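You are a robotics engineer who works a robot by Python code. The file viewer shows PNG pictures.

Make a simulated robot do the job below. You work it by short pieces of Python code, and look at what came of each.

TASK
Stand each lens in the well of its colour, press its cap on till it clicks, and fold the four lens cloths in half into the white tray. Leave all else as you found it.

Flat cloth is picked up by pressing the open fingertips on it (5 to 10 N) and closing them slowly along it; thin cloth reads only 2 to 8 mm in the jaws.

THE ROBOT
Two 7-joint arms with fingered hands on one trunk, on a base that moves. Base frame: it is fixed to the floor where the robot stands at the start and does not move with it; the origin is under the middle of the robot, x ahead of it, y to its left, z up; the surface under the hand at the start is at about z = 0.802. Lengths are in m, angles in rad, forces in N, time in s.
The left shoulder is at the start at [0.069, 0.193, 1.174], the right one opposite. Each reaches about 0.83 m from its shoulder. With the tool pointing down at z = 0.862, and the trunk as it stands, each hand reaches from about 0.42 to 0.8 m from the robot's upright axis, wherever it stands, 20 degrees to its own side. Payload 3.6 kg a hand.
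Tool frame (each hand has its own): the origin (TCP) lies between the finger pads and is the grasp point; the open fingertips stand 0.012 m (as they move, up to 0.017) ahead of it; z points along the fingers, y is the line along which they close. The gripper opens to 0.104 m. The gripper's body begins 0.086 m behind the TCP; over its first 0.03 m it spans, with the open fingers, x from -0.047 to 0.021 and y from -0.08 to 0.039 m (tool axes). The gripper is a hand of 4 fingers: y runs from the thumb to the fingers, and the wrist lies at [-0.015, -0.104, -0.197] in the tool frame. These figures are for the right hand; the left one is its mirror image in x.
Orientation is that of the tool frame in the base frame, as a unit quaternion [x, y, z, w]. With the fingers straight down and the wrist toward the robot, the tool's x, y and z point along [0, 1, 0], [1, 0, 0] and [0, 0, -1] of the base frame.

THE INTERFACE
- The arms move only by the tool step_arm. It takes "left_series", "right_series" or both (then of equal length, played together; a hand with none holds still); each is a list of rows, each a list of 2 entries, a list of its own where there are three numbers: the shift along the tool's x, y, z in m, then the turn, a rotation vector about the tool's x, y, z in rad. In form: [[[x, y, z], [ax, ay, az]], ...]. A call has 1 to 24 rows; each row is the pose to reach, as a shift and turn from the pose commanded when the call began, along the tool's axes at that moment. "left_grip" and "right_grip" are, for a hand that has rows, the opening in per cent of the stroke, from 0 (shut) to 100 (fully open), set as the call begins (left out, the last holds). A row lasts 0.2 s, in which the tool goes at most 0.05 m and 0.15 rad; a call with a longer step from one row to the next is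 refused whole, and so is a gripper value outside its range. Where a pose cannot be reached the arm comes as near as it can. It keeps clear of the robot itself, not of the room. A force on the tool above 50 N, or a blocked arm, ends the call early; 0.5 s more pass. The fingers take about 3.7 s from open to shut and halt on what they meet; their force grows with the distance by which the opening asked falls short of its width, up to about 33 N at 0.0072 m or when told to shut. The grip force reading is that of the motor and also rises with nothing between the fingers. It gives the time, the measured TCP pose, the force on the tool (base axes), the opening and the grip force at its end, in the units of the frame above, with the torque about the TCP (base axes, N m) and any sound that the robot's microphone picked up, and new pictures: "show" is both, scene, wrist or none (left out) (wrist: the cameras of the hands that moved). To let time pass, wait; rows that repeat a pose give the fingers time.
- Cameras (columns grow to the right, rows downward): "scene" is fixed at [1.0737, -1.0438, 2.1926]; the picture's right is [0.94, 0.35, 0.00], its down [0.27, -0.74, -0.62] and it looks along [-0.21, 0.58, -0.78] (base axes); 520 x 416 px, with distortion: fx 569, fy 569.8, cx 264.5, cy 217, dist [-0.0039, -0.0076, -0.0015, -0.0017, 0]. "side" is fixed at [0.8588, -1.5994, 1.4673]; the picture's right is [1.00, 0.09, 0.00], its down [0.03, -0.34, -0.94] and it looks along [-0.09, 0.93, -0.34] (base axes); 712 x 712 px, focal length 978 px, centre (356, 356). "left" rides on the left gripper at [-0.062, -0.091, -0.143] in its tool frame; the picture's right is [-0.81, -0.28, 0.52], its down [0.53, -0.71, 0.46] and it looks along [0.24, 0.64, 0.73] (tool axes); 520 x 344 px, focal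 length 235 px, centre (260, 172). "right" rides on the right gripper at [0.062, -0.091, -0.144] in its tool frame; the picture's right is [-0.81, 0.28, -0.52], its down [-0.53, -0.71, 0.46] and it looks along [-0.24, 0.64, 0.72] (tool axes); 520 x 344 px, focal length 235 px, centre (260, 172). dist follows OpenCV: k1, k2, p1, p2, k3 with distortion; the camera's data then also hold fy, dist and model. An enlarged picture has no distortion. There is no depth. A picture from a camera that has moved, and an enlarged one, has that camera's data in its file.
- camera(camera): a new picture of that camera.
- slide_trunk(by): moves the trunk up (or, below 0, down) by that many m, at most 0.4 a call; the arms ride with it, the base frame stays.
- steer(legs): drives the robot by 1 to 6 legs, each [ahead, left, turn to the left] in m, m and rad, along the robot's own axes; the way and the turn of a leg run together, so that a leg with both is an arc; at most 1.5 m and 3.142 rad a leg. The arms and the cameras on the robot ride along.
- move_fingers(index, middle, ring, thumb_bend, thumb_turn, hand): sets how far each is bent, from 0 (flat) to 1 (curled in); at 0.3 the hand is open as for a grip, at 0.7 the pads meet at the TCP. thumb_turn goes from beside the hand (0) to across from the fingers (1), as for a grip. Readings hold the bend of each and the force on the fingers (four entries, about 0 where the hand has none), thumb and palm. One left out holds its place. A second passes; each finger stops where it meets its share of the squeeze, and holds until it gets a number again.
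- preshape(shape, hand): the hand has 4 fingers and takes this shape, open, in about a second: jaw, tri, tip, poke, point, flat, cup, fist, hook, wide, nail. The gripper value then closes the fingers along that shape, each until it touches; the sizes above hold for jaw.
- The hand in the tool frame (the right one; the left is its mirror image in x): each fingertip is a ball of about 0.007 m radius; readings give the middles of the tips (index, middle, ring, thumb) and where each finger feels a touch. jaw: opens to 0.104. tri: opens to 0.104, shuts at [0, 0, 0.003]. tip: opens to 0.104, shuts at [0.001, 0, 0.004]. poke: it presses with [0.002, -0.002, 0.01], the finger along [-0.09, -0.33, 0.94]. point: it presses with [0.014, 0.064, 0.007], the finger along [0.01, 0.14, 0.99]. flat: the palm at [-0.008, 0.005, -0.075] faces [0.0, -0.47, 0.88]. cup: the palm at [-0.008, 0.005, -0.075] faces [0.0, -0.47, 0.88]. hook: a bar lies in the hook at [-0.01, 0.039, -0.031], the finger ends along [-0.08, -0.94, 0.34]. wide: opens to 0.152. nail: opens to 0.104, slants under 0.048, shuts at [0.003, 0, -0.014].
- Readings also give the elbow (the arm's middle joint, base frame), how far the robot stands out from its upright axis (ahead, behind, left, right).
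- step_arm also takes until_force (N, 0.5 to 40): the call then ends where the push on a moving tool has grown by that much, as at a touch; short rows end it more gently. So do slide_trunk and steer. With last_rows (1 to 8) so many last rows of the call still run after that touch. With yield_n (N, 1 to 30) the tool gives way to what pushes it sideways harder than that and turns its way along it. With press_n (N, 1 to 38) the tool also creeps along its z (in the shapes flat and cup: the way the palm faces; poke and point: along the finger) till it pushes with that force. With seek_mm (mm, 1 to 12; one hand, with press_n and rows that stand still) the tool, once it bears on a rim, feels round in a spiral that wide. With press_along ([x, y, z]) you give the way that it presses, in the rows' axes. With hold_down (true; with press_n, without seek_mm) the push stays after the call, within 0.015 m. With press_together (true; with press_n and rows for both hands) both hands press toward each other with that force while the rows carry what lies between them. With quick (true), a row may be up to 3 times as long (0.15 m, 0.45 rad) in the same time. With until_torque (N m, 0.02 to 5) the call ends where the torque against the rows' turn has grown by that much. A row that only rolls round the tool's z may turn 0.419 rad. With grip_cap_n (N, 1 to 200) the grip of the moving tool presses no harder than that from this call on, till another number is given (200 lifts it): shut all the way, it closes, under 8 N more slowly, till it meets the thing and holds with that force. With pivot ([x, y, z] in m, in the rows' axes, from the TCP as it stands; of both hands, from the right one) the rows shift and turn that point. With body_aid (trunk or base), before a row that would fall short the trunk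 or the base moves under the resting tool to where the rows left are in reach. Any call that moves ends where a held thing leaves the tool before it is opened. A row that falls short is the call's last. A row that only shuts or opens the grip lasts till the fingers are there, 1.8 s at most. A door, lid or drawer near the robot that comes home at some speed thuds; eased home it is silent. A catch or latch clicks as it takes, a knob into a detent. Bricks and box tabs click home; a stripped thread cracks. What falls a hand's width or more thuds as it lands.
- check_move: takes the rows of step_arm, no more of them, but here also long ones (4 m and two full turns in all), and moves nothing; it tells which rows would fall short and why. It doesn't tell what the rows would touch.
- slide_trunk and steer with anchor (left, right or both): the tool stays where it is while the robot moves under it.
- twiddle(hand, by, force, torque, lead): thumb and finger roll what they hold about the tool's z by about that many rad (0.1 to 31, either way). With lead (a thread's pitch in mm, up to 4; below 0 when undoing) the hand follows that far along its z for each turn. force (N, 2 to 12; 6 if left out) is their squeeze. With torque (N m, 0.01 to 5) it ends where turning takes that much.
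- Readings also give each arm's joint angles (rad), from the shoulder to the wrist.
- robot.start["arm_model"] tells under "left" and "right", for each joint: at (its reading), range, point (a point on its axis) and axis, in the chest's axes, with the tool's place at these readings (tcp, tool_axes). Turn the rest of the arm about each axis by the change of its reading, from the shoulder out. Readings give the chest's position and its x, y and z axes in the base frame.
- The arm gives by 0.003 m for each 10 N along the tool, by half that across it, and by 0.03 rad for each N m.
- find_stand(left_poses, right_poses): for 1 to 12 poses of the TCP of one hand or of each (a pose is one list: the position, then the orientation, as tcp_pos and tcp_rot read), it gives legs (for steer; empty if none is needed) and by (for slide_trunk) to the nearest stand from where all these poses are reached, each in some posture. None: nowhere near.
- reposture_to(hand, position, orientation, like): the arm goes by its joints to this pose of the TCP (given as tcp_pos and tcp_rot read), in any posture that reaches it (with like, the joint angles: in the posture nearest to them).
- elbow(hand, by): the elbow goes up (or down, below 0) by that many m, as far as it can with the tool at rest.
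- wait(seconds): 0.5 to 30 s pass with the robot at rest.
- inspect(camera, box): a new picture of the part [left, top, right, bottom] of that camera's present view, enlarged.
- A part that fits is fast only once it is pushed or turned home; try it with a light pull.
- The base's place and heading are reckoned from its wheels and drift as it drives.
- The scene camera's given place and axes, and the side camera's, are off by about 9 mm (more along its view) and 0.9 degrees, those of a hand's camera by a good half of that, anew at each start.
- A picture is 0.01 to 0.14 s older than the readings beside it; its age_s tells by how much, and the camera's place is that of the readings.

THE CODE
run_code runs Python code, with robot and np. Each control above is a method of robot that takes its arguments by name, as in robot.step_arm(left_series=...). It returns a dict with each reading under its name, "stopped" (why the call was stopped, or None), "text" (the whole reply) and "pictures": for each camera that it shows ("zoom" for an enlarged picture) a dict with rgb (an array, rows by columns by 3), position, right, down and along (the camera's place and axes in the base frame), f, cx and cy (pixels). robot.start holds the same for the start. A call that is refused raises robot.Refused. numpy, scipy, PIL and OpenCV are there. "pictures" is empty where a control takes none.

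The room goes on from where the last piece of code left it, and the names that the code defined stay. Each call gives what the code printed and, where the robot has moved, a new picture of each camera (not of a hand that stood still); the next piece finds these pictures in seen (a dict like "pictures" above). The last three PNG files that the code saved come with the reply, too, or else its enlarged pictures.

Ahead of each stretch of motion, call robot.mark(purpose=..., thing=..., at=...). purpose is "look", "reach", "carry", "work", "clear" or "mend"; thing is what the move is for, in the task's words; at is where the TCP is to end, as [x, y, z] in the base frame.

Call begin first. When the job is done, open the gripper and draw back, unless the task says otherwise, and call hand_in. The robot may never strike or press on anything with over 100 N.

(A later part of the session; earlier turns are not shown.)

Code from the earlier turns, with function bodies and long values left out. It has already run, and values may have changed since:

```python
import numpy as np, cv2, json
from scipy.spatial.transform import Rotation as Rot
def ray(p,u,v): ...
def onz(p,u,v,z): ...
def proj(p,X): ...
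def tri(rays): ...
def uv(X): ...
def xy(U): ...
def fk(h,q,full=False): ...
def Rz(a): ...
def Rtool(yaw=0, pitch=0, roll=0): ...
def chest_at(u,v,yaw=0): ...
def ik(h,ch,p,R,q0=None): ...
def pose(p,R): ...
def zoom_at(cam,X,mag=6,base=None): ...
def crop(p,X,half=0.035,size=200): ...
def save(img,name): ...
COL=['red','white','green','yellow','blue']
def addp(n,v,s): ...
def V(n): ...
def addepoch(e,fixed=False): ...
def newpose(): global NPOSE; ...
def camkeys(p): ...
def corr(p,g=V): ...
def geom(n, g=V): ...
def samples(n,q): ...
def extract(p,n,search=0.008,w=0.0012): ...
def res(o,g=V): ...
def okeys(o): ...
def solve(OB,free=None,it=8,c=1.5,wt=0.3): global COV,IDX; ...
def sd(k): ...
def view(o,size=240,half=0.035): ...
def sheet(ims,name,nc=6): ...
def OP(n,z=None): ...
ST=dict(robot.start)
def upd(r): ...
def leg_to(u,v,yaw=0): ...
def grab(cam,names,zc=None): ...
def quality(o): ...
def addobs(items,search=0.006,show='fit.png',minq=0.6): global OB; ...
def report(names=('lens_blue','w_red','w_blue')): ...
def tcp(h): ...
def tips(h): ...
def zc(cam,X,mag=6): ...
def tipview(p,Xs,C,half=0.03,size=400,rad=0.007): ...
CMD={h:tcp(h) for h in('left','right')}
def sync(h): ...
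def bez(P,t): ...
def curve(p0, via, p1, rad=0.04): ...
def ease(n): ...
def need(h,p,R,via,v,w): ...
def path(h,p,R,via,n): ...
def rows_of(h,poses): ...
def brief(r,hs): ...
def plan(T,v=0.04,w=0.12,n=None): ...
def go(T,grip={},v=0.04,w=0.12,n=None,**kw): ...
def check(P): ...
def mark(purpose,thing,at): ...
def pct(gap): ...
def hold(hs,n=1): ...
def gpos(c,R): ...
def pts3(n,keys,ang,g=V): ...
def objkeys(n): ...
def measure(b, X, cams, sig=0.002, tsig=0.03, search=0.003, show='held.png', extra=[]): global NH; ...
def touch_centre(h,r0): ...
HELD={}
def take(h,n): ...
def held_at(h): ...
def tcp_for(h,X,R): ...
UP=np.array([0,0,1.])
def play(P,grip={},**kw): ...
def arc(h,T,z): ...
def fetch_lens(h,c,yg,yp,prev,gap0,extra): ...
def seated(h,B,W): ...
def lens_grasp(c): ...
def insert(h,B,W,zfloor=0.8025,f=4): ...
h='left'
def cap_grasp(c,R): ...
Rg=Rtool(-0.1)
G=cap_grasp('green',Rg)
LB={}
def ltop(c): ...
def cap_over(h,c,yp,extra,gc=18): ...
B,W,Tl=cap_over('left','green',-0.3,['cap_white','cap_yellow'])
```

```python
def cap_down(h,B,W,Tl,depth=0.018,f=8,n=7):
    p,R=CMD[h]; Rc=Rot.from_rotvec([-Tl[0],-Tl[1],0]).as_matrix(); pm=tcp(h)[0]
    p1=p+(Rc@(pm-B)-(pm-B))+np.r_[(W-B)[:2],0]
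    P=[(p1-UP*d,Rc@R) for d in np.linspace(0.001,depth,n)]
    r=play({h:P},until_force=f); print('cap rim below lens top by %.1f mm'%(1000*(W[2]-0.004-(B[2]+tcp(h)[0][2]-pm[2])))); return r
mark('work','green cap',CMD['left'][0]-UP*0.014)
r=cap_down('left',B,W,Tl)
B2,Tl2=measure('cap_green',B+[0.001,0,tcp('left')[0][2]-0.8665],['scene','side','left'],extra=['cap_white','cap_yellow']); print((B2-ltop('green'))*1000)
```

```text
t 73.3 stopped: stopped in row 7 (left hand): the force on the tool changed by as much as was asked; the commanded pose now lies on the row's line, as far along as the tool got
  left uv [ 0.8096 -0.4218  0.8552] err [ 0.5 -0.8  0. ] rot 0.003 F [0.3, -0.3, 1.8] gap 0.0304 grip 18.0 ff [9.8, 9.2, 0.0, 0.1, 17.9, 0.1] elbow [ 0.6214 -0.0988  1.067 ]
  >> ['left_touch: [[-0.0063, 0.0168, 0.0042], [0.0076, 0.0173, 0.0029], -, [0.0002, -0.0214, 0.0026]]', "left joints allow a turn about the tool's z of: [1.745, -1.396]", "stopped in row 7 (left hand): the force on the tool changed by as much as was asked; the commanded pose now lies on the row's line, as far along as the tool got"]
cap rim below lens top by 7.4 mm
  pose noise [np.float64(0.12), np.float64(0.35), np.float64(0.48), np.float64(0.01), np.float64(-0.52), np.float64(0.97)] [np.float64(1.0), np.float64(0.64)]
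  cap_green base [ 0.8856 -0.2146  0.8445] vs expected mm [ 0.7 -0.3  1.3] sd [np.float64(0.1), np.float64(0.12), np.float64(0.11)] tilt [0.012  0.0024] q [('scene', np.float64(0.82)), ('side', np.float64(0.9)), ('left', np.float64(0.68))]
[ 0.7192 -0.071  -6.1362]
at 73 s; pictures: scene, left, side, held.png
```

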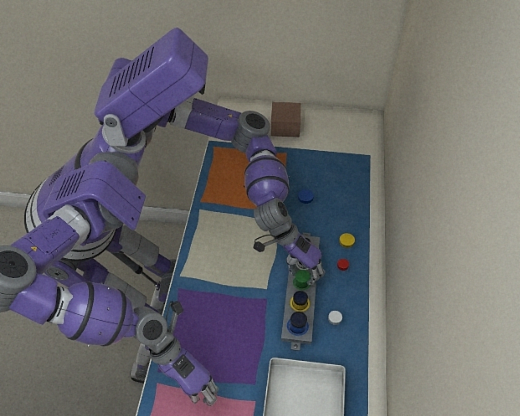

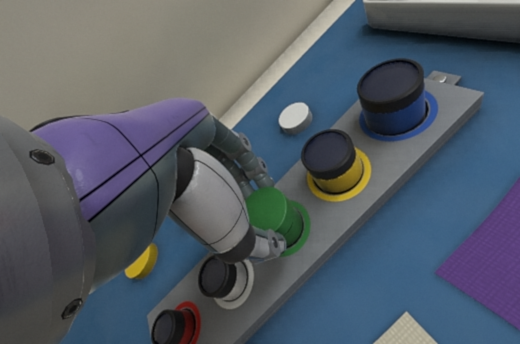

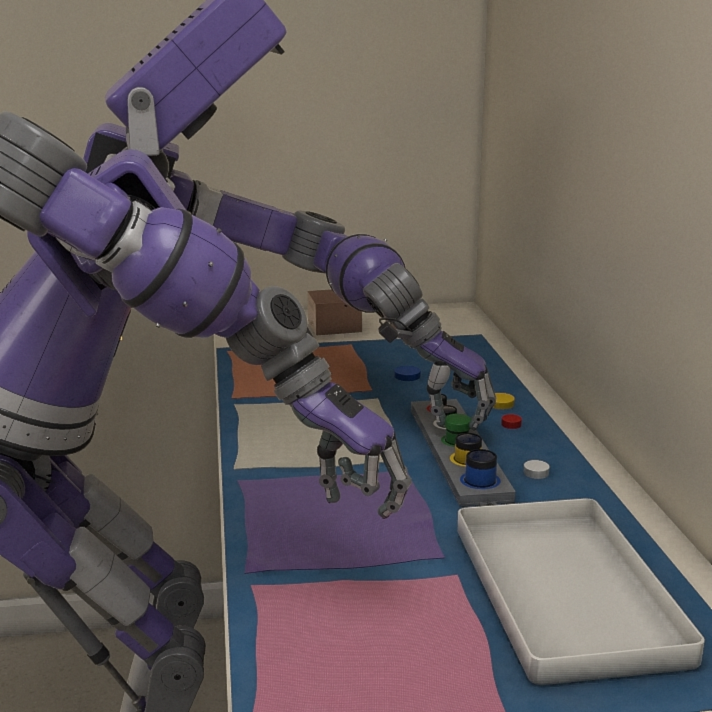

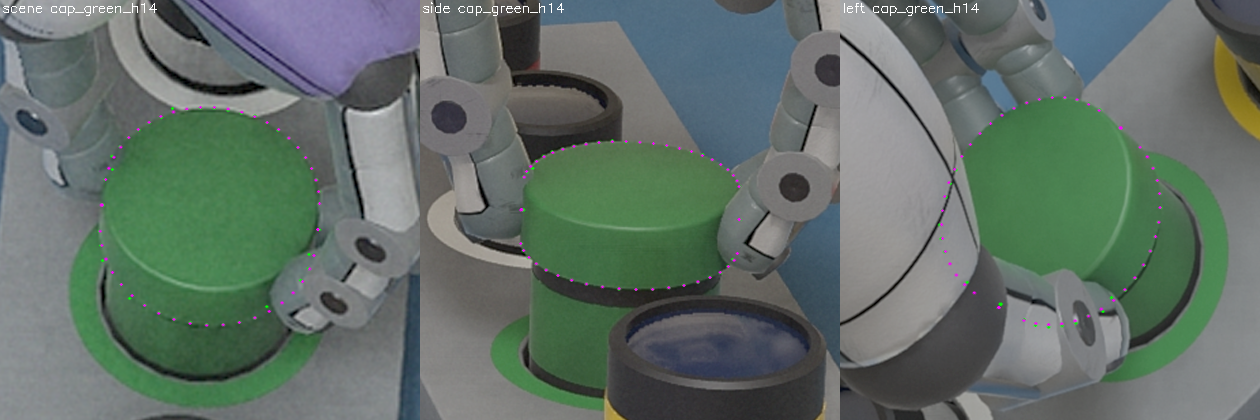

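```python
z0=tcp('left')[0][2]
r=play(hold(['left'],5),{'left':0},grip_cap_n=30,press_n=20)
print(r['text'][-700:]); print('went',z0-tcp('left')[0][2])
B2,Tl2=measure('cap_green',B2-UP*0.002,['scene','side','left'],extra=['cap_white','cap_yellow']); print((B2-ltop('green'))*1000)
```

```text
t 74.5 stopped: None
  left uv [ 0.8096 -0.422   0.8511] err [ 0.4 -0.9  0. ] rot 0.008 F [-1.9, 1.5, 18.2] gap 0.029 grip 30.2 ff [15.2, 15.0, 0.0, 0.0, 32.1, 0.0] elbow [ 0.6205 -0.0986  1.064 ]
  >> ['left_mean force: [-1.75, 1.34, 12.67]', 'left_touch: [[-0.0072, 0.0173, 0.0029], [0.0094, 0.0159, 0.0015], -, [0.0, -0.0222, 0.0027]]', 'right_mean force: [-0.04, -0.12, 0.17]', "left joints allow a turn about the tool's z of: [1.745, -1.396]", 'heard: snap']
ht_grip_force: 0.0
right_shape: tri
right_bend: [0.5, 0.51, 0.95, 0.51, 1.0]
right_finger forces: [0.0, 0.1, 0.1, 0.1, 0.0, 0.0]
right_fingertips: [[0.0086, 0.0317, 0.0043], [-0.0089, 0.0321, 0.004], [-0.0251, -0.0072, -0.0535], [0.0006, -0.0331, 0.0024]]
right_joint angles: [1.031, 2.157, -1.107, 2.293, -2.318, 0.6, -1.689]
right_elbow: [0.452, -0.699, 1.309]
left joints allow a turn about the tool's z of: [1.745, -1.396]
trunk travel left (down, up): [-0.407, 0.13]
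robot x, y, heading: [0.3286, -0.2486, 0.259]
stands out: [0.61, 0.26, 0.27, 0.56]
chest position: [0.379, -0.2345, 1.1829]
chest axes: [[0.8565, 0.2264, -0.4638], [-0.2557, 0.9668, -0.0004], [0.4483, 0.119, 0.8859]]
heard: snap
went 0.0040999999999999925
  pose noise [np.float64(0.13), np.float64(0.39), np.float64(0.46), np.float64(-0.13), np.float64(-0.55), np.float64(1.14)] [np.float64(1.0), np.float64(0.56)]
  cap_green base [ 0.8854 -0.2147  0.8434] vs expected mm [-0.2 -0.2  0.9] sd [np.float64(0.1), np.float64(0.12), np.float64(0.11)] tilt [0.0134 0.0031] q [('scene', np.float64(0.84)), ('side', np.float64(0.84)), ('left', np.float64(0.7))]
[ 0.4945 -0.2467 -7.2748]
at 75 s; pictures: scene, left, side, held.png
```

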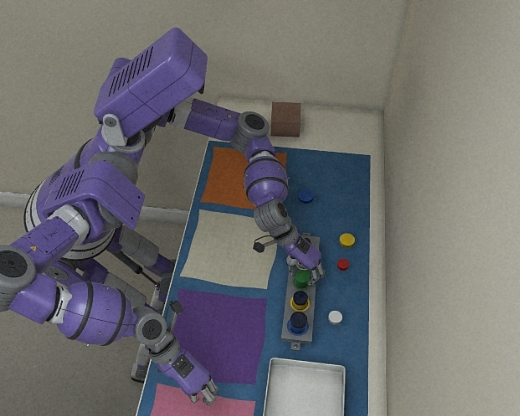

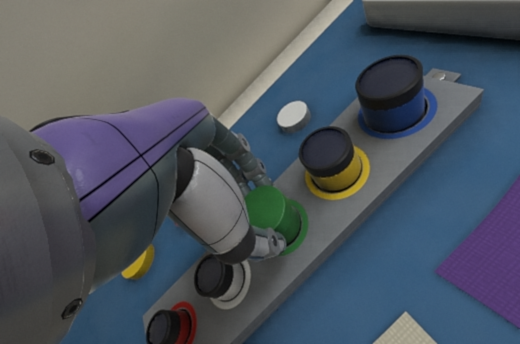

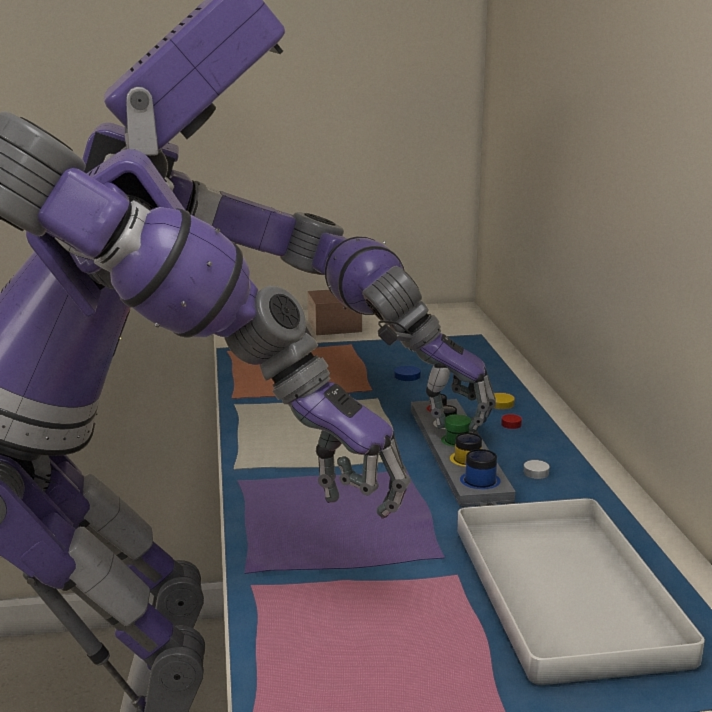

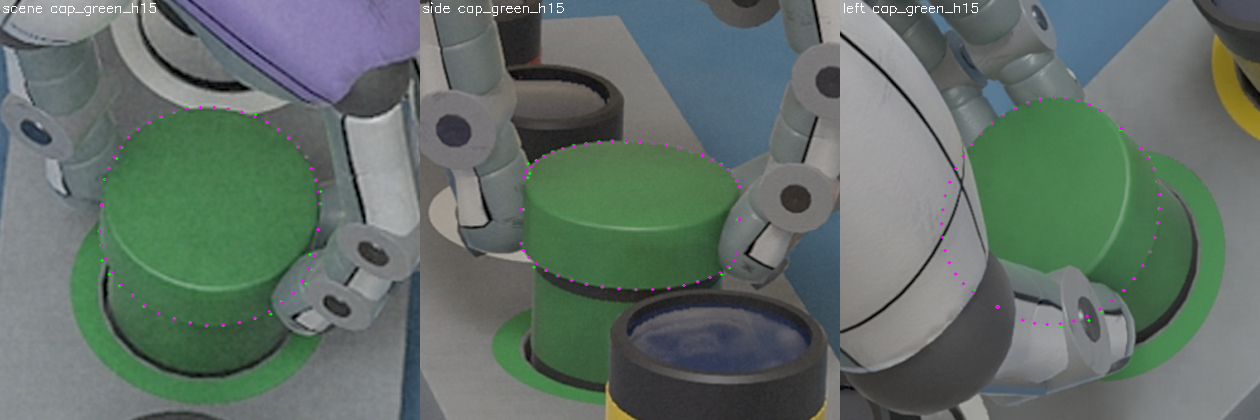

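```python
p,R=CMD['left']; 
r=play({'left':[(p+UP*0.003,R),(p+UP*0.006,R)]})
dz=tcp('left')[0][2]-0.8511
Bc,_=measure('cap_green',B2+UP*0.003,['scene','side','left'],show=None)
Bl,_=measure('lens_green',LB['green']+UP*0.003,['scene','side','left'],search=0.002)
print(dz,Bc-Bl, Bl-LB['green'])
```

```text
t 75.1 stopped: None
  left uv [ 0.8097 -0.422   0.8515] err [ 0.5 -0.9 -5.6] rot 0.007 F [-1.5, 1.5, 9.8] gap 0.0287 grip 29.8 ff [15.0, 14.7, 0.0, 0.0, 31.0, 0.1] elbow [ 0.6202 -0.0995  1.064 ]
  >> ['left_touch: [[-0.0075, 0.0175, 0.0032], [0.0102, 0.0164, 0.0015], -, [0.0003, -0.0218, 0.003]]', "left joints allow a turn about the tool's z of: [1.745, -1.396]"]
  cap_green base [ 0.8852 -0.215   0.8435] vs expected mm [-0.1 -0.3 -2.9] sd [np.float64(0.1), np.float64(0.13), np.float64(0.11)] tilt [0.0141 0.0097] q [('scene', np.float64(0.74)), ('side', np.float64(0.8)), ('left', np.float64(0.4))]
  lens_green base [ 0.8844 -0.218   0.8109] vs expected mm [-0.4 -3.5  0.8] sd [np.float64(0.39), np.float64(0.34), np.float64(0.18)] tilt [-0.0024 -0.0048] q [('scene', np.float64(0.57)), ('side', np.float64(0.29)), ('left', np.float64(0.16))]
0.00040000000000006697 [0.0008 0.003  0.0326] [-0.0004 -0.0035  0.0038]
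at 75 s; pictures: scene, side, held.png
```

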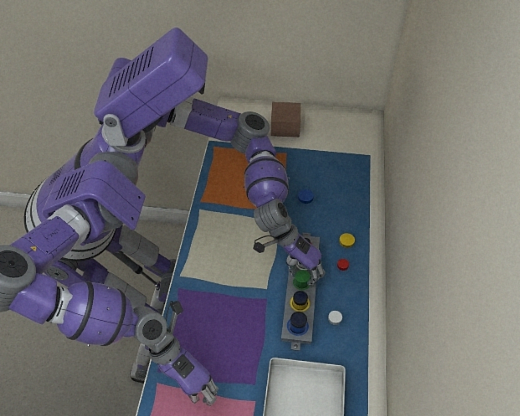

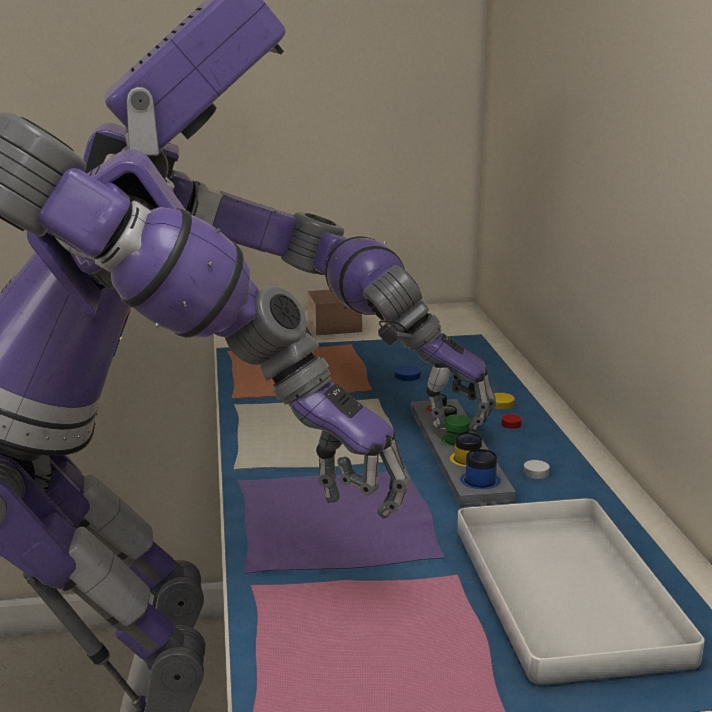

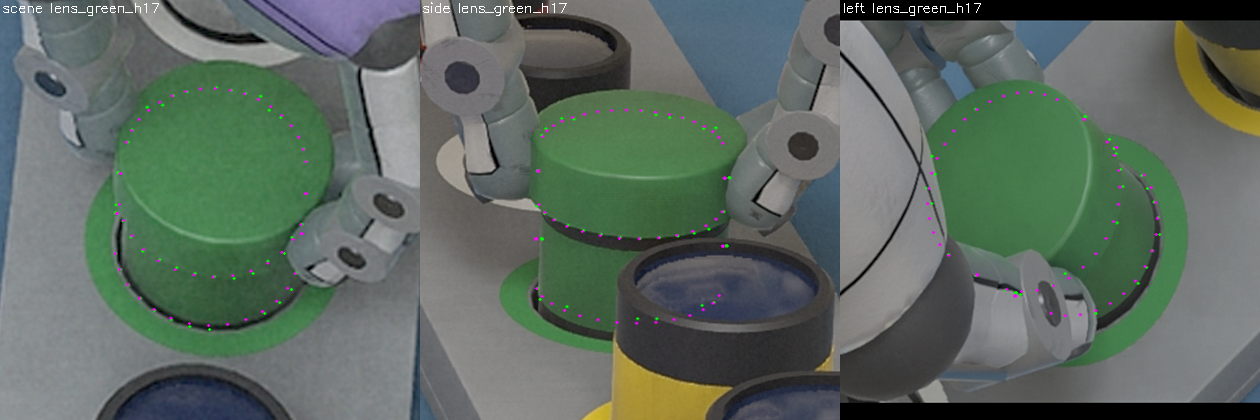

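```python
p,R=CMD['left']; 
r=play({'left':[(p+UP*0.005,R),(p+UP*0.010,R)]})
print(tcp('left')[0][2])
Bc,_=measure('cap_green',B2+UP*0.003,['scene','side','left'])
```

```text
t 75.9 stopped: None
  left uv [ 0.8093 -0.4218  0.8573] err [ 0.1 -0.8 -9.8] rot 0.003 F [-0.3, 0.2, -1.0] gap 0.0281 grip 29.4 ff [16.0, 14.9, 0.0, 0.1, 29.0, 0.0] elbow [ 0.6214 -0.0988  1.067 ]
  >> ['left_touch: [[-0.0072, 0.0177, 0.003], [0.0086, 0.016, 0.0014], -, [-0.001, -0.0217, 0.0016]]', "left joints allow a turn about the tool's z of: [1.745, -1.396]"]
  resync left
0.8573
  cap_green base [ 0.885  -0.2158  0.8484] vs expected mm [-0.4 -1.1  2.1] sd [np.float64(0.1), np.float64(0.13), np.float64(0.11)] tilt [0.0364 0.0054] q [('scene', np.float64(0.72)), ('side', np.float64(0.78)), ('left', np.float64(0.42))]
at 76 s; pictures: scene, left, side, held.png
```

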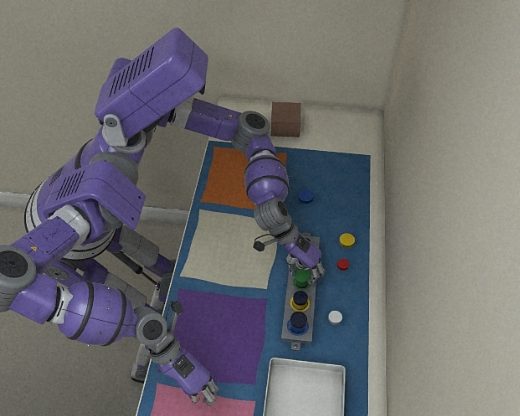

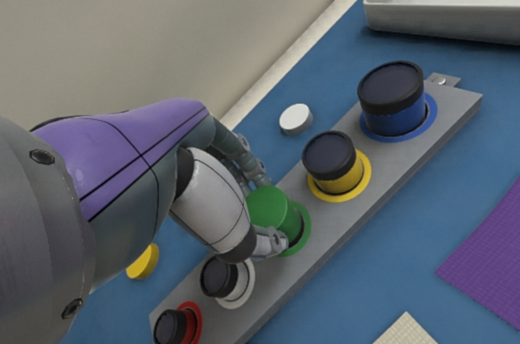

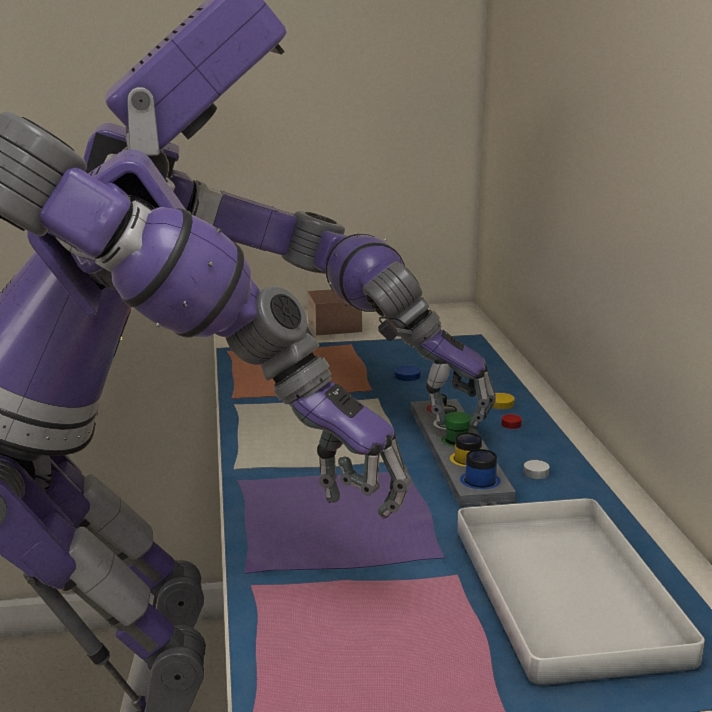

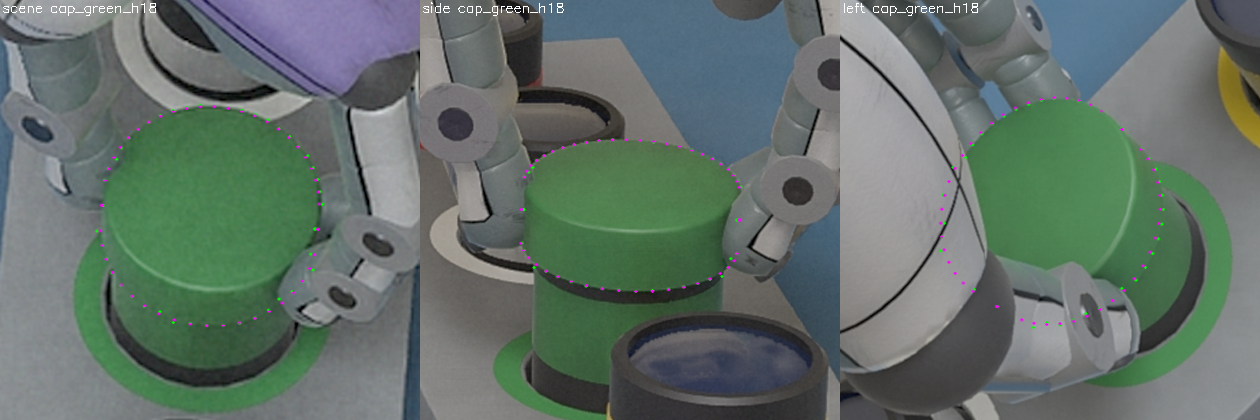

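```python
def setback(h,dz):
    p,R=CMD[h]; return play({h:[(p-UP*dz*0.6,R),(p-UP*dz,R)]})
def next_cap(h,prev,c,yg,yp,extra,z=0.898):
    mark('clear',prev+' cap',CMD[h][0]+UP*0.05); play(hold([h]),{h:pct(2*V(f'cap_{prev}.r')+0.014)})
    Rg=Rtool(yg); G=cap_grasp(c,Rg)+UP*0.0006; mark('reach',c+' cap',G)
    r=go({h:(G,Rg,arc(h,G,z))},{h:pct(2*V(f'cap_{c}.r')+0.02)},v=0.04)
    e=tcp(h)[0]-G; assert not r['stopped'] and np.linalg.norm(e)<0.004 and abs(e[2])<0.002
    return cap_over(h,c,yp,extra,gc=26)
CMD['left']=(CMD['left'][0]+[0,0.0008,0],Rot.from_rotvec([-Tl[0],-Tl[1],0]).as_matrix()@Rtool(-0.3))
setback('left',0.0055)
B,W,Tl=next_cap('left','green','blue',-0.05,-0.5,['cap_red'])
```

```text
t 76.4 stopped: None
  left uv [ 0.8096 -0.4215  0.8524] err [ 0.2 -0.4  0.6] rot 0.005 F [-0.3, 0.2, 0.6] gap 0.0281 grip 30.3 ff [15.4, 15.9, 0.0, 0.0, 29.4, 0.0] elbow [ 0.6206 -0.0986  1.064 ]
  >> ['left_touch: [[-0.0068, 0.0182, 0.0027], [0.0073, 0.0163, 0.0026], -, [0.0004, -0.0225, 0.0022]]', "left joints allow a turn about the tool's z of: [1.745, -1.396]"]
t 77.9 stopped: None
  left uv [ 0.8095 -0.4215  0.8523] err [ 0.1 -0.4  0.5] rot 0.003 F [0.1, 0.2, 0.2] gap 0.0551 grip 0.1 ff [0.0, 0.1, 0.1, 0.0, 0.0, 0.0] elbow [ 0.6206 -0.0986  1.064 ]
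  >> ['left_mean force: [0.15, 0.14, 0.38]', 'right_mean force: [-0.18, -0.06, 0.17]', "left joints allow a turn about the tool's z of: [1.745, -1.396]"]
t 81.1 stopped: None
  left uv [ 0.7947 -0.0928  0.8152] err [ 0.3 -0.  -0.3] rot 0.004 F [0.0, 0.6, 0.1] gap 0.067 grip 0.0 ff [0.1, 0.0, 0.0, 0.0, 0.1, 0.0] elbow [0.4922 0.1247 1.084 ]
  >> ["left joints allow a turn about the tool's z of: [3.316, -2.443]"]
t 83.0 stopped: None
  left uv [ 0.7946 -0.0928  0.8155] err [ 0.2 -0.1  0. ] rot 0.004 F [0.0, 0.7, 0.0] gap 0.0376 grip 25.8 ff [12.2, 12.3, 0.0, 0.0, 25.1, 0.1] elbow [0.4922 0.1247 1.084 ]
  >> ['left_mean force: [-0.02, 0.49, -0.06]', 'left_touch: [[-0.0086, 0.0242, 0.0041], [0.008, 0.0231, 0.0037], -, [0.0, -0.0236, 0.0028]]', 'right_mean force: [-0.1, -0.32, 0.19]', "left joints allow a turn about the tool's z of: [3.316, -2.443]"]
left in hand [ 0.0002 -0.0002  0.0133] touch [-0.0018  0.0007  0.0244]
t 87.3 stopped: None
  left uv [ 0.8096 -0.5559  0.8763] err [ 0.1 -0.6  0.1] rot 0.004 F [0.0, 0.2, -0.2] gap 0.0366 grip 26.0 ff [13.7, 13.6, 0.0, 0.0, 26.1, 0.0] elbow [ 0.6116 -0.2262  1.088 ]
  >> ['left_touch: [[-0.0076, 0.0239, 0.0037], [0.0066, 0.0223, 0.0036], -, [-0.0007, -0.0245, 0.0026]]', "left joints allow a turn about the tool's z of: [1.047, -0.349]"]
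  pose noise [np.float64(-0.04), np.float64(0.41), np.float64(0.49), np.float64(0.88), np.float64(-0.3), np.float64(0.32)] [np.float64(0.66)]
  cap_blue base [ 0.9191 -0.346   0.8629] vs expected mm [ 0.9 -0.4 -0.1] sd [np.float64(0.1), np.float64(0.12), np.float64(0.11)] tilt [ 0.0139 -0.0068] q [('scene', np.float64(0.68)), ('side', np.float64(0.8)), ('left', np.float64(0.52))]
offset to lens [ 0.9546 -0.9706 -0.0396]
at 87 s; pictures: scene, left, side, held.png
```

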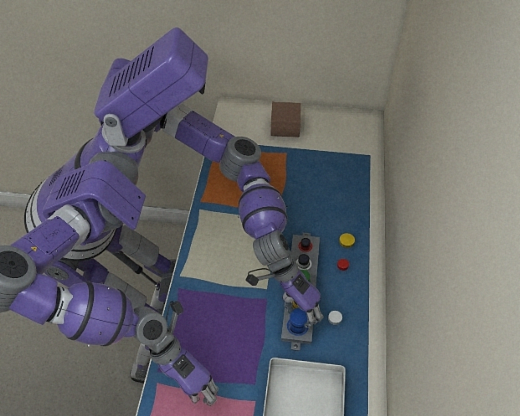

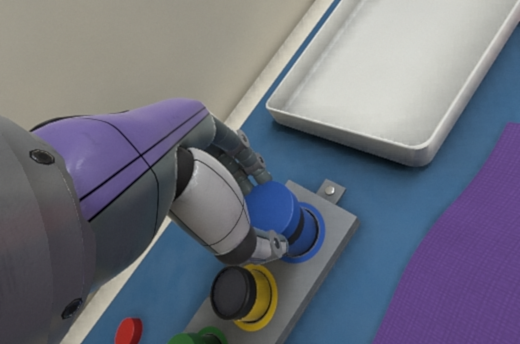

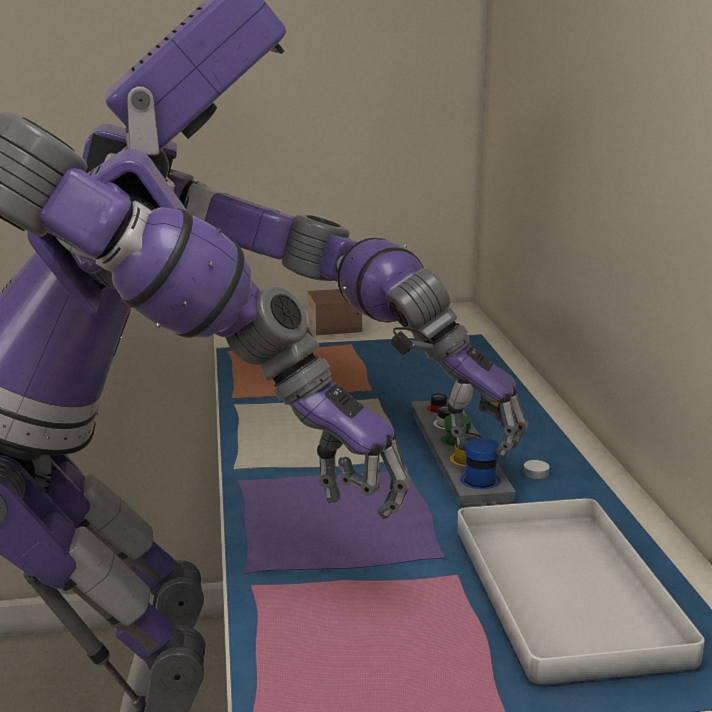

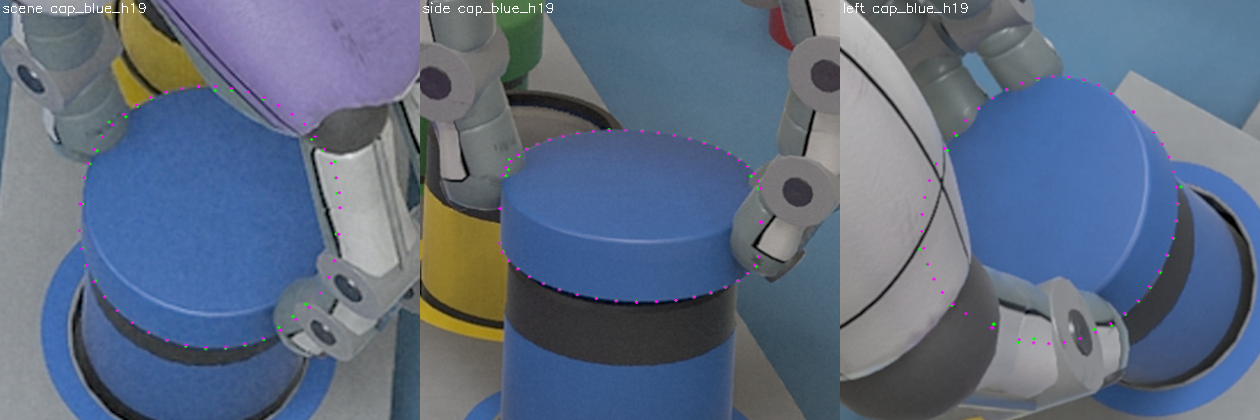

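```python
def press_cap(h,c,B,W,Tl,extra,f=20):
    mark('work',c+' cap',CMD[h][0]-UP*0.013)
    cap_down(h,B,W,Tl-np.array([0.008,0]),depth=0.0105,f=8,n=4)
    r=play(hold([h],6),press_n=f,grip_cap_n=30)
    B2,Tl2=measure('cap_'+c,ltop(c)-UP*0.0072,['scene','side',h],extra=extra); print('cap vs lens top',(B2-ltop(c))*1000)
    return r,B2
r,B2=press_cap('left','blue',B,W,Tl,['cap_red'])
```

```text
t 88.5 stopped: None
  left uv [ 0.809  -0.5548  0.866 ] err [ 0.1 -0.7  0.3] rot 0.003 F [0.2, 0.2, 0.5] gap 0.0366 grip 26.0 ff [13.8, 13.6, 0.1, 0.0, 26.3, 0.0] elbow [ 0.6107 -0.2259  1.083 ]
  >> ['left_touch: [[-0.0074, 0.0239, 0.0039], [0.0074, 0.0223, 0.0036], -, [-0.0001, -0.0236, 0.003]]', "left joints allow a turn about the tool's z of: [0.873, -0.349]"]
cap rim below lens top by 6.3 mm
t 89.9 stopped: None
  left uv [ 0.8089 -0.5551  0.8609] err [ 0.2 -1.   0. ] rot 0.003 F [-1.4, 2.5, 15.1] gap 0.0366 grip 29.8 ff [14.7, 14.8, 0.0, 0.1, 31.0, 0.0] elbow [ 0.6082 -0.2274  1.079 ]
  >> ['left_mean force: [-1.07, 1.81, 13.8]', 'left_touch: [[-0.0089, 0.0238, 0.0029], [0.008, 0.0227, 0.0019], -, [-0.0007, -0.0238, 0.0013]]', 'right_mean force: [-0.11, -0.37, 0.44]', "left joints allow a turn about the tool's z of: [0.873, -0.349]", 'heard: snap']
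  pose noise [np.float64(-0.09), np.float64(0.33), np.float64(0.36), np.float64(0.65), np.float64(-0.18), np.float64(0.31)] [np.float64(0.66)]
  cap_blue base [ 0.9181 -0.3453  0.8514] vs expected mm [-0.1 -0.3 -0.4] sd [np.float64(0.1), np.float64(0.12), np.float64(0.11)] tilt [0.0113 0.002 ] q [('scene', np.float64(0.6)), ('side', np.float64(0.78)), ('left', np.float64(0.62))]
cap vs lens top [-0.0641 -0.2967 -7.5566]
at 90 s; pictures: scene, left, side, held.png
```

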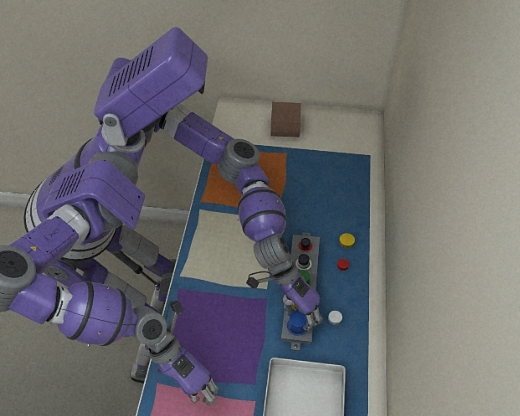

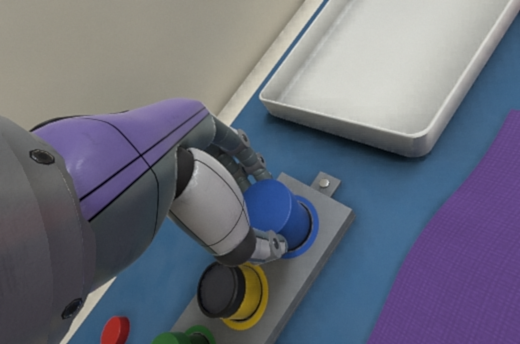

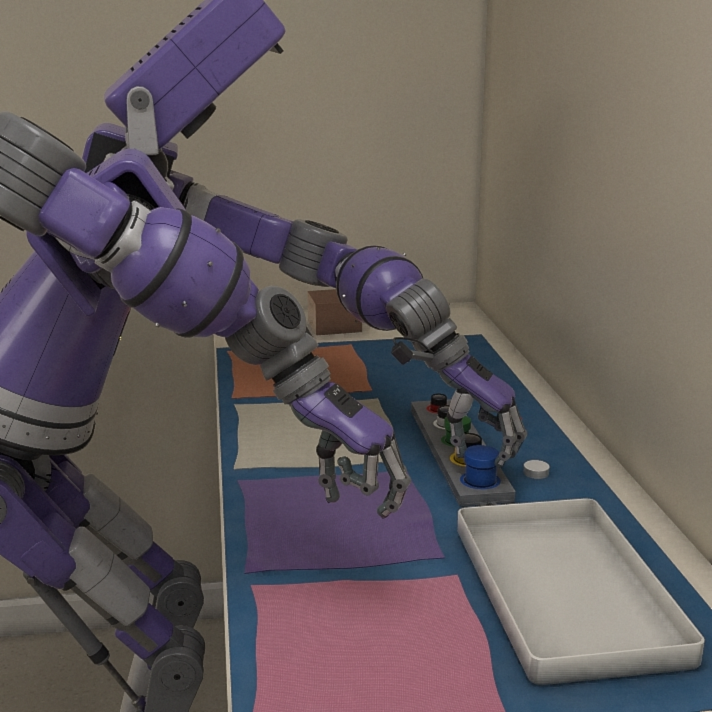

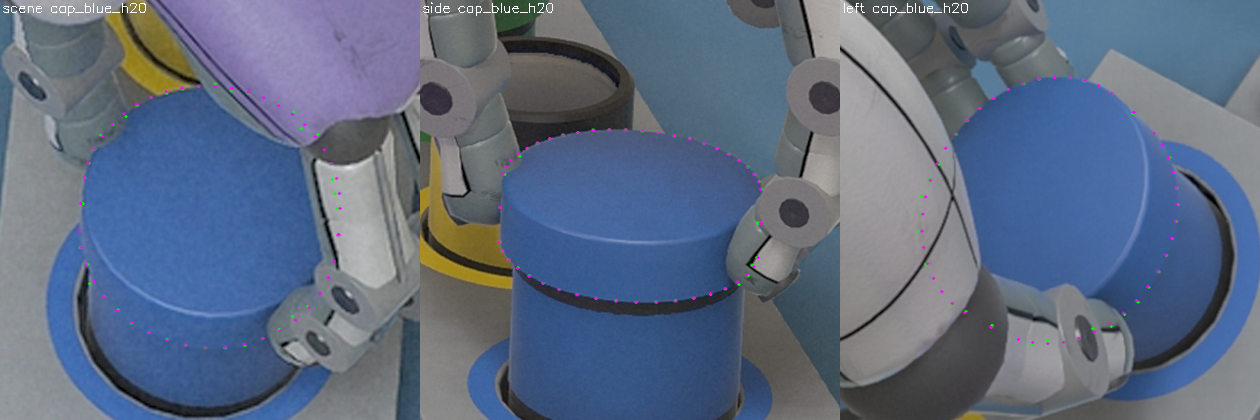

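```python
def pull(h,c):
    F=ST[h+'_wrist_force'][2]; p,R=CMD[h]; z0=tcp(h)[0][2]; d=0.00053*F+0.0045
    a={h+'_series':rows_of(h,[(p+UP*d*0.5,R),(p+UP*d,R)])}; r=upd(robot.step_arm(**a))
    CMD[h]=(np.r_[p[:2],tcp(h)[0][2]],R); brief(r,[h]); up=tcp(h)[0][2]-z0; print('rose',up,'Fz',r[h+'_wrist_force'][2])
    ims=[cv2.resize(zc(cam,ltop(c)-UP*0.012,6)['rgb'],(520,s)) for cam,s in(('scene',416),)]
    q=zc('scene',ltop(c)-UP*0.012,6); save(tipview(q,[],ltop(c)-UP*0.012,0.045,500),'pull_%s.png'%c)
    return up
up=pull('left','blue')
setback('left',max(0.001,up-0.0005))
B,W,Tl=next_cap('left','blue','yellow',-0.2,-0.4,['cap_red','cap_white'],z=0.905)
```

```text
t 90.7 stopped: None
  left uv [ 0.8083 -0.5551  0.8647] err [-0.4 -1.1  0. ] rot 0.004 F [-0.2, -0.1, -1.5] gap 0.0356 grip 29.7 ff [15.1, 14.4, 0.0, 0.0, 28.9, 0.0] elbow [ 0.6094 -0.2267  1.081 ]
  >> ['left_touch: [[-0.0097, 0.0224, 0.0031], [0.0075, 0.024, 0.0039], -, [0.0005, -0.0238, 0.0029]]', "left joints allow a turn about the tool's z of: [0.873, -0.349]"]
rose 0.0038000000000000256 Fz -1.5
t 91.6 stopped: None
  left uv [ 0.8084 -0.5552  0.863 ] err [-0.3 -1.2  1.6] rot 0.004 F [-0.2, -0.4, 1.1] gap 0.0356 grip 29.7 ff [15.2, 14.1, 0.1, 0.0, 29.2, 0.0] elbow [ 0.6094 -0.2267  1.08  ]
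  >> ['left_touch: [[-0.0088, 0.0224, 0.0025], [0.0066, 0.023, 0.0011], -, [-0.0004, -0.0238, 0.0028]]', "left joints allow a turn about the tool's z of: [0.873, -0.349]"]
t 93.0 stopped: None
  left uv [ 0.8086 -0.5549  0.8623] err [-0.2 -0.9  0.9] rot 0.003 F [0.0, -0.1, -0.2] gap 0.0634 grip 0.0 ff [0.0, 0.1, 0.0, 0.1, 0.1, 0.1] elbow [ 0.6094 -0.2267  1.08  ]
  >> ['left_mean force: [-0.12, -0.37, 0.33]', 'right_mean force: [-0.17, -0.34, 0.12]', "left joints allow a turn about the tool's z of: [0.873, -0.349]"]
t 96.3 stopped: None
  left uv [ 0.9294 -0.2499  0.816 ] err [-0.4 -0.7  0.5] rot 0.004 F [-0.3, 0.0, 0.0] gap 0.0647 grip 0.1 ff [0.0, 0.0, 0.0, 0.1, 0.1, 0.0] elbow [ 0.6079 -0.0368  1.066 ]
  >> ["left joints allow a turn about the tool's z of: [0.873, -1.222]"]
t 98.2 stopped: None
  left uv [ 0.93   -0.2505  0.8165] err [ 0.3 -1.1  1. ] rot 0.003 F [0.0, -0.3, 0.5] gap 0.0333 grip 26.2 ff [12.5, 11.5, 0.0, 0.0, 23.9, 0.0] elbow [ 0.6077 -0.0377  1.066 ]
  >> ['left_mean force: [0.01, -0.16, 0.18]', 'left_touch: [[-0.0087, 0.02, 0.0037], [0.0079, 0.021, 0.0043], -, [0.0003, -0.0232, 0.0026]]', 'right_mean force: [-0.08, -0.27, 0.26]', "left joints allow a turn about the tool's z of: [0.873, -1.222]"]
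left in hand [ 0.0011 -0.0003  0.0143] touch [ 0.0009 -0.0005  0.0227]
t 101.5 stopped: None
  left uv [ 0.8081 -0.4883  0.8733] err [-0.3 -0.5  0.4] rot 0.004 F [-0.3, 0.3, 0.0] gap 0.0327 grip 26.2 ff [12.3, 11.4, 0.0, 0.0, 24.0, 0.1] elbow [ 0.6257 -0.1606  1.083 ]
  >> ['left_touch: [[-0.0083, 0.02, 0.0039], [0.0073, 0.0208, 0.004], -, [0.0001, -0.0229, 0.0035]]', "left joints allow a turn about the tool's z of: [1.396, -0.873]"]
  pose noise [np.float64(0.03), np.float64(0.23), np.float64(0.79), np.float64(0.51), np.float64(-0.66), np.float64(0.62)] [np.float64(1.0), np.float64(0.56)]
  cap_yellow base [ 0.9014 -0.2787  0.8593] vs expected mm [0.8 0.7 0.3] sd [np.float64(0.1), np.float64(0.12), np.float64(0.11)] tilt [0.0208 0.009 ] q [('scene', np.float64(0.7)), ('side', np.float64(0.84)), ('left', np.float64(0.52))]
offset to lens [0.4265 0.1412 0.6923]
at 101 s; pictures: scene, left, side, pull_blue.png, held.png
```

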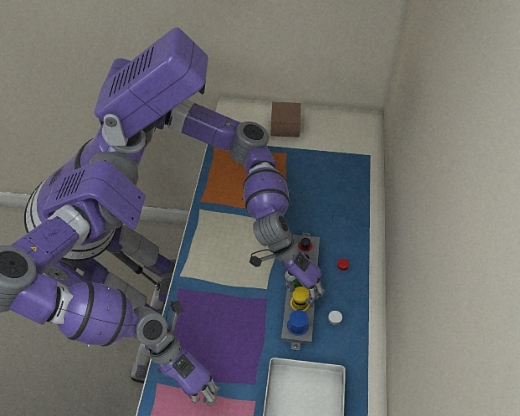

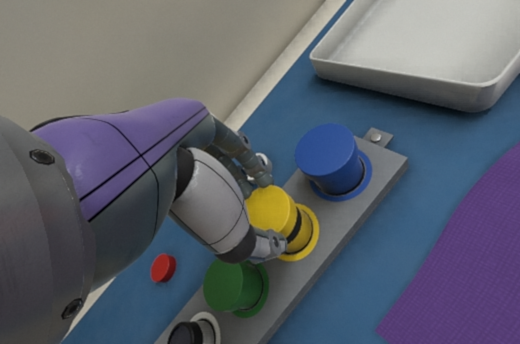

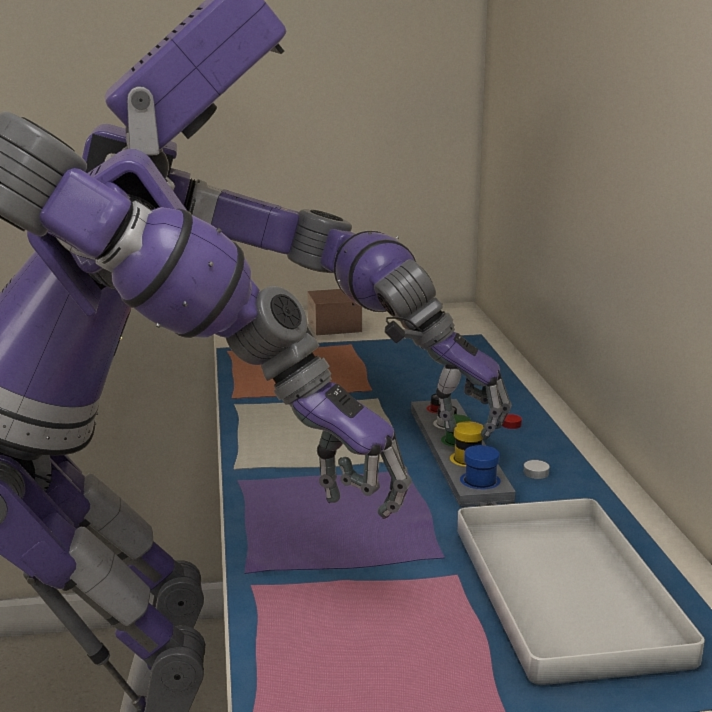

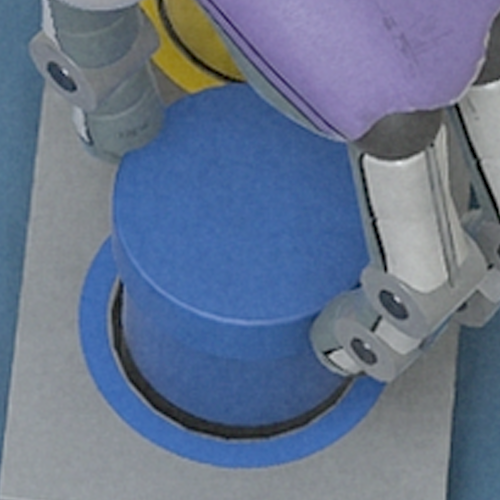

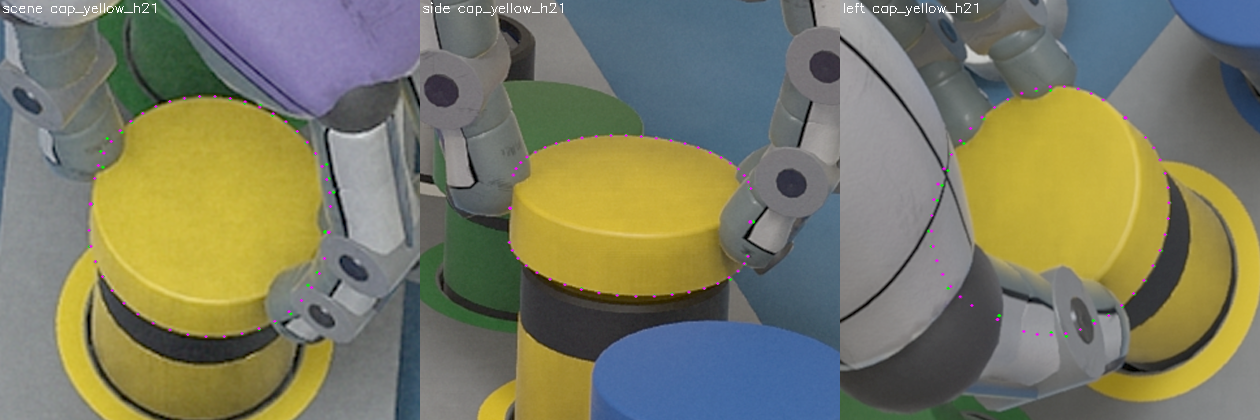

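```python
r,B2=press_cap('left','yellow',B,W,Tl,['cap_red'])
assert 'snap' in r['text']
up=pull('left','yellow')
setback('left',max(0.001,up-0.0015))
B,W,Tl=next_cap('left','yellow','red',-0.3,-0.15,['cap_white'],z=0.90)
```

```text
t 102.6 stopped: None
  left uv [ 0.8077 -0.4882  0.8631] err [-0.2 -0.6  0.7] rot 0.002 F [-0.1, -0.2, 0.4] gap 0.0327 grip 26.3 ff [13.1, 13.1, 0.1, 0.0, 25.5, 0.0] elbow [ 0.6235 -0.157   1.075 ]
  >> ['left_touch: [[-0.0074, 0.0203, 0.0047], [0.0074, 0.0208, 0.0046], -, [0.0012, -0.0233, 0.0031]]', "left joints allow a turn about the tool's z of: [1.396, -0.873]"]
cap rim below lens top by 5.5 mm
t 104.3 stopped: None
  left uv [ 0.8084 -0.4895  0.8545] err [ 0.7 -1.6  0. ] rot 0.009 F [-2.4, 1.5, 14.2] gap 0.0327 grip 30.1 ff [13.4, 15.3, 0.0, 0.1, 30.8, 0.0] elbow [ 0.6211 -0.1585  1.07  ]
  >> ['left_mean force: [-1.0, 0.32, 13.43]', 'left_touch: [[-0.0066, 0.0175, 0.0026], [0.0071, 0.0198, 0.0025], -, [-0.0002, -0.0229, 0.0019]]', 'right_mean force: [0.02, -0.19, 0.17]', "left joints allow a turn about the tool's z of: [1.396, -0.873]", 'heard: snap']
  pose noise [np.float64(-0.25), np.float64(0.51), np.float64(0.51), np.float64(0.85), np.float64(-0.19), np.float64(0.58)] [np.float64(1.0)]
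  cap_yellow base [ 0.9014 -0.2778  0.8474] vs expected mm [ 0.4  1.1 -0. ] sd [np.float64(0.11), np.float64(0.13), np.float64(0.12)] tilt [0.0106 0.003 ] q [('scene', np.float64(0.76)), ('side', np.float64(0.68)), ('left', np.float64(0.5))]
cap vs lens top [ 0.4161  1.1195 -7.2028]
t 105.2 stopped: None
  left uv [ 0.8082 -0.4881  0.8604] err [ 0.2 -0.3  0. ] rot 0.002 F [0.6, -0.1, -1.3] gap 0.032 grip 30.1 ff [14.5, 15.1, 0.1, 0.1, 27.9, 0.1] elbow [ 0.6223 -0.1577  1.072 ]
  >> ['left_touch: [[-0.007, 0.0186, 0.0028], [0.0067, 0.021, 0.0034], -, [-0.0012, -0.0231, 0.0018]]', "left joints allow a turn about the tool's z of: [1.396, -0.873]"]
rose 0.005900000000000016 Fz -1.3
t 106.0 stopped: None
  left uv [ 0.8078 -0.4882  0.8561] err [-0.1 -0.5  0.1] rot 0.002 F [0.2, -0.2, -0.8] gap 0.032 grip 29.9 ff [12.3, 16.5, 0.1, 0.0, 28.2, 0.0] elbow [ 0.6214 -0.1575  1.07  ]
  >> ['left_touch: [[-0.0078, 0.0178, 0.0034], [0.0081, 0.0204, 0.0031], -, [0.0011, -0.023, 0.0019]]', "left joints allow a turn about the tool's z of: [1.396, -0.873]"]
t 107.5 stopped: None
  left uv [ 0.8079 -0.4881  0.8564] err [-0.1 -0.4  0.4] rot 0.002 F [0.0, 0.2, 0.0] gap 0.0587 grip 0.1 ff [0.0, 0.0, 0.1, 0.1, 0.0, 0.1] elbow [ 0.6214 -0.1575  1.07  ]
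  >> ['left_mean force: [0.06, 0.08, -0.16]', 'right_mean force: [-0.25, -0.44, 0.15]', "left joints allow a turn about the tool's z of: [1.396, -0.873]"]
t 110.1 stopped: None
  left uv [ 0.9215 -0.3379  0.815 ] err [ 0.1 -0.8 -0.5] rot 0.002 F [0.0, -0.1, 0.2] gap 0.0531 grip 0.0 ff [0.1, 0.0, 0.1, 0.0, 0.1, 0.1] elbow [ 0.6188 -0.0971  1.063 ]
  >> ["left joints allow a turn about the tool's z of: [0.698, -1.047]"]
t 112.2 stopped: None
  left uv [ 0.9215 -0.3379  0.8155] err [ 0.1 -0.8  0. ] rot 0.002 F [0.3, -0.4, 1.1] gap 0.0248 grip 18.1 ff [8.9, 8.1, 0.1, 0.1, 16.4, 0.0] elbow [ 0.6188 -0.0971  1.063 ]
  >> ['left_mean force: [0.09, -0.15, 0.47]', 'left_touch: [[-0.0065, 0.0143, 0.0047], [0.0081, 0.014, 0.0035], -, [-0.0001, -0.0163, 0.0034]]', 'right_mean force: [-0.16, -0.25, 0.39]', "left joints allow a turn about the tool's z of: [0.698, -1.047]"]
left in hand [ 0.0008 -0.0001  0.0133] touch [ 0.0005 -0.0002  0.0161]
t 114.7 stopped: None
  left uv [ 0.8082 -0.2951  0.8597] err [ 0.1 -0.9 -0.2] rot 0.003 F [0.1, -0.2, -0.3] gap 0.0208 grip 26.1 ff [12.8, 11.3, 0.1, 0.0, 24.4, 0.0] elbow [0.5937 0.0018 1.068 ]
  >> ['left_touch: [[-0.008, 0.0138, 0.0045], [0.0084, 0.0142, 0.0034], -, [-0.0002, -0.0171, 0.0032]]', "left joints allow a turn about the tool's z of: [2.443, -2.269]"]
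  pose noise [np.float64(0.44), np.float64(0.48), np.float64(0.15), np.float64(0.32), np.float64(-0.46), np.float64(0.67)] [np.float64(1.0)]
  cap_red base [ 0.855  -0.0913  0.8461] vs expected mm [ 0.5  1.1 -0.3] sd [np.float64(0.12), np.float64(0.13), np.float64(0.11)] tilt [0.0548 0.0149] q [('scene', np.float64(0.68)), ('side', np.float64(0.76)), ('left', np.float64(0.54))]
offset to lens [ 0.5858  0.1973 -0.5064]
at 115 s; pictures: scene, left, side, pull_yellow.png, held.png
```

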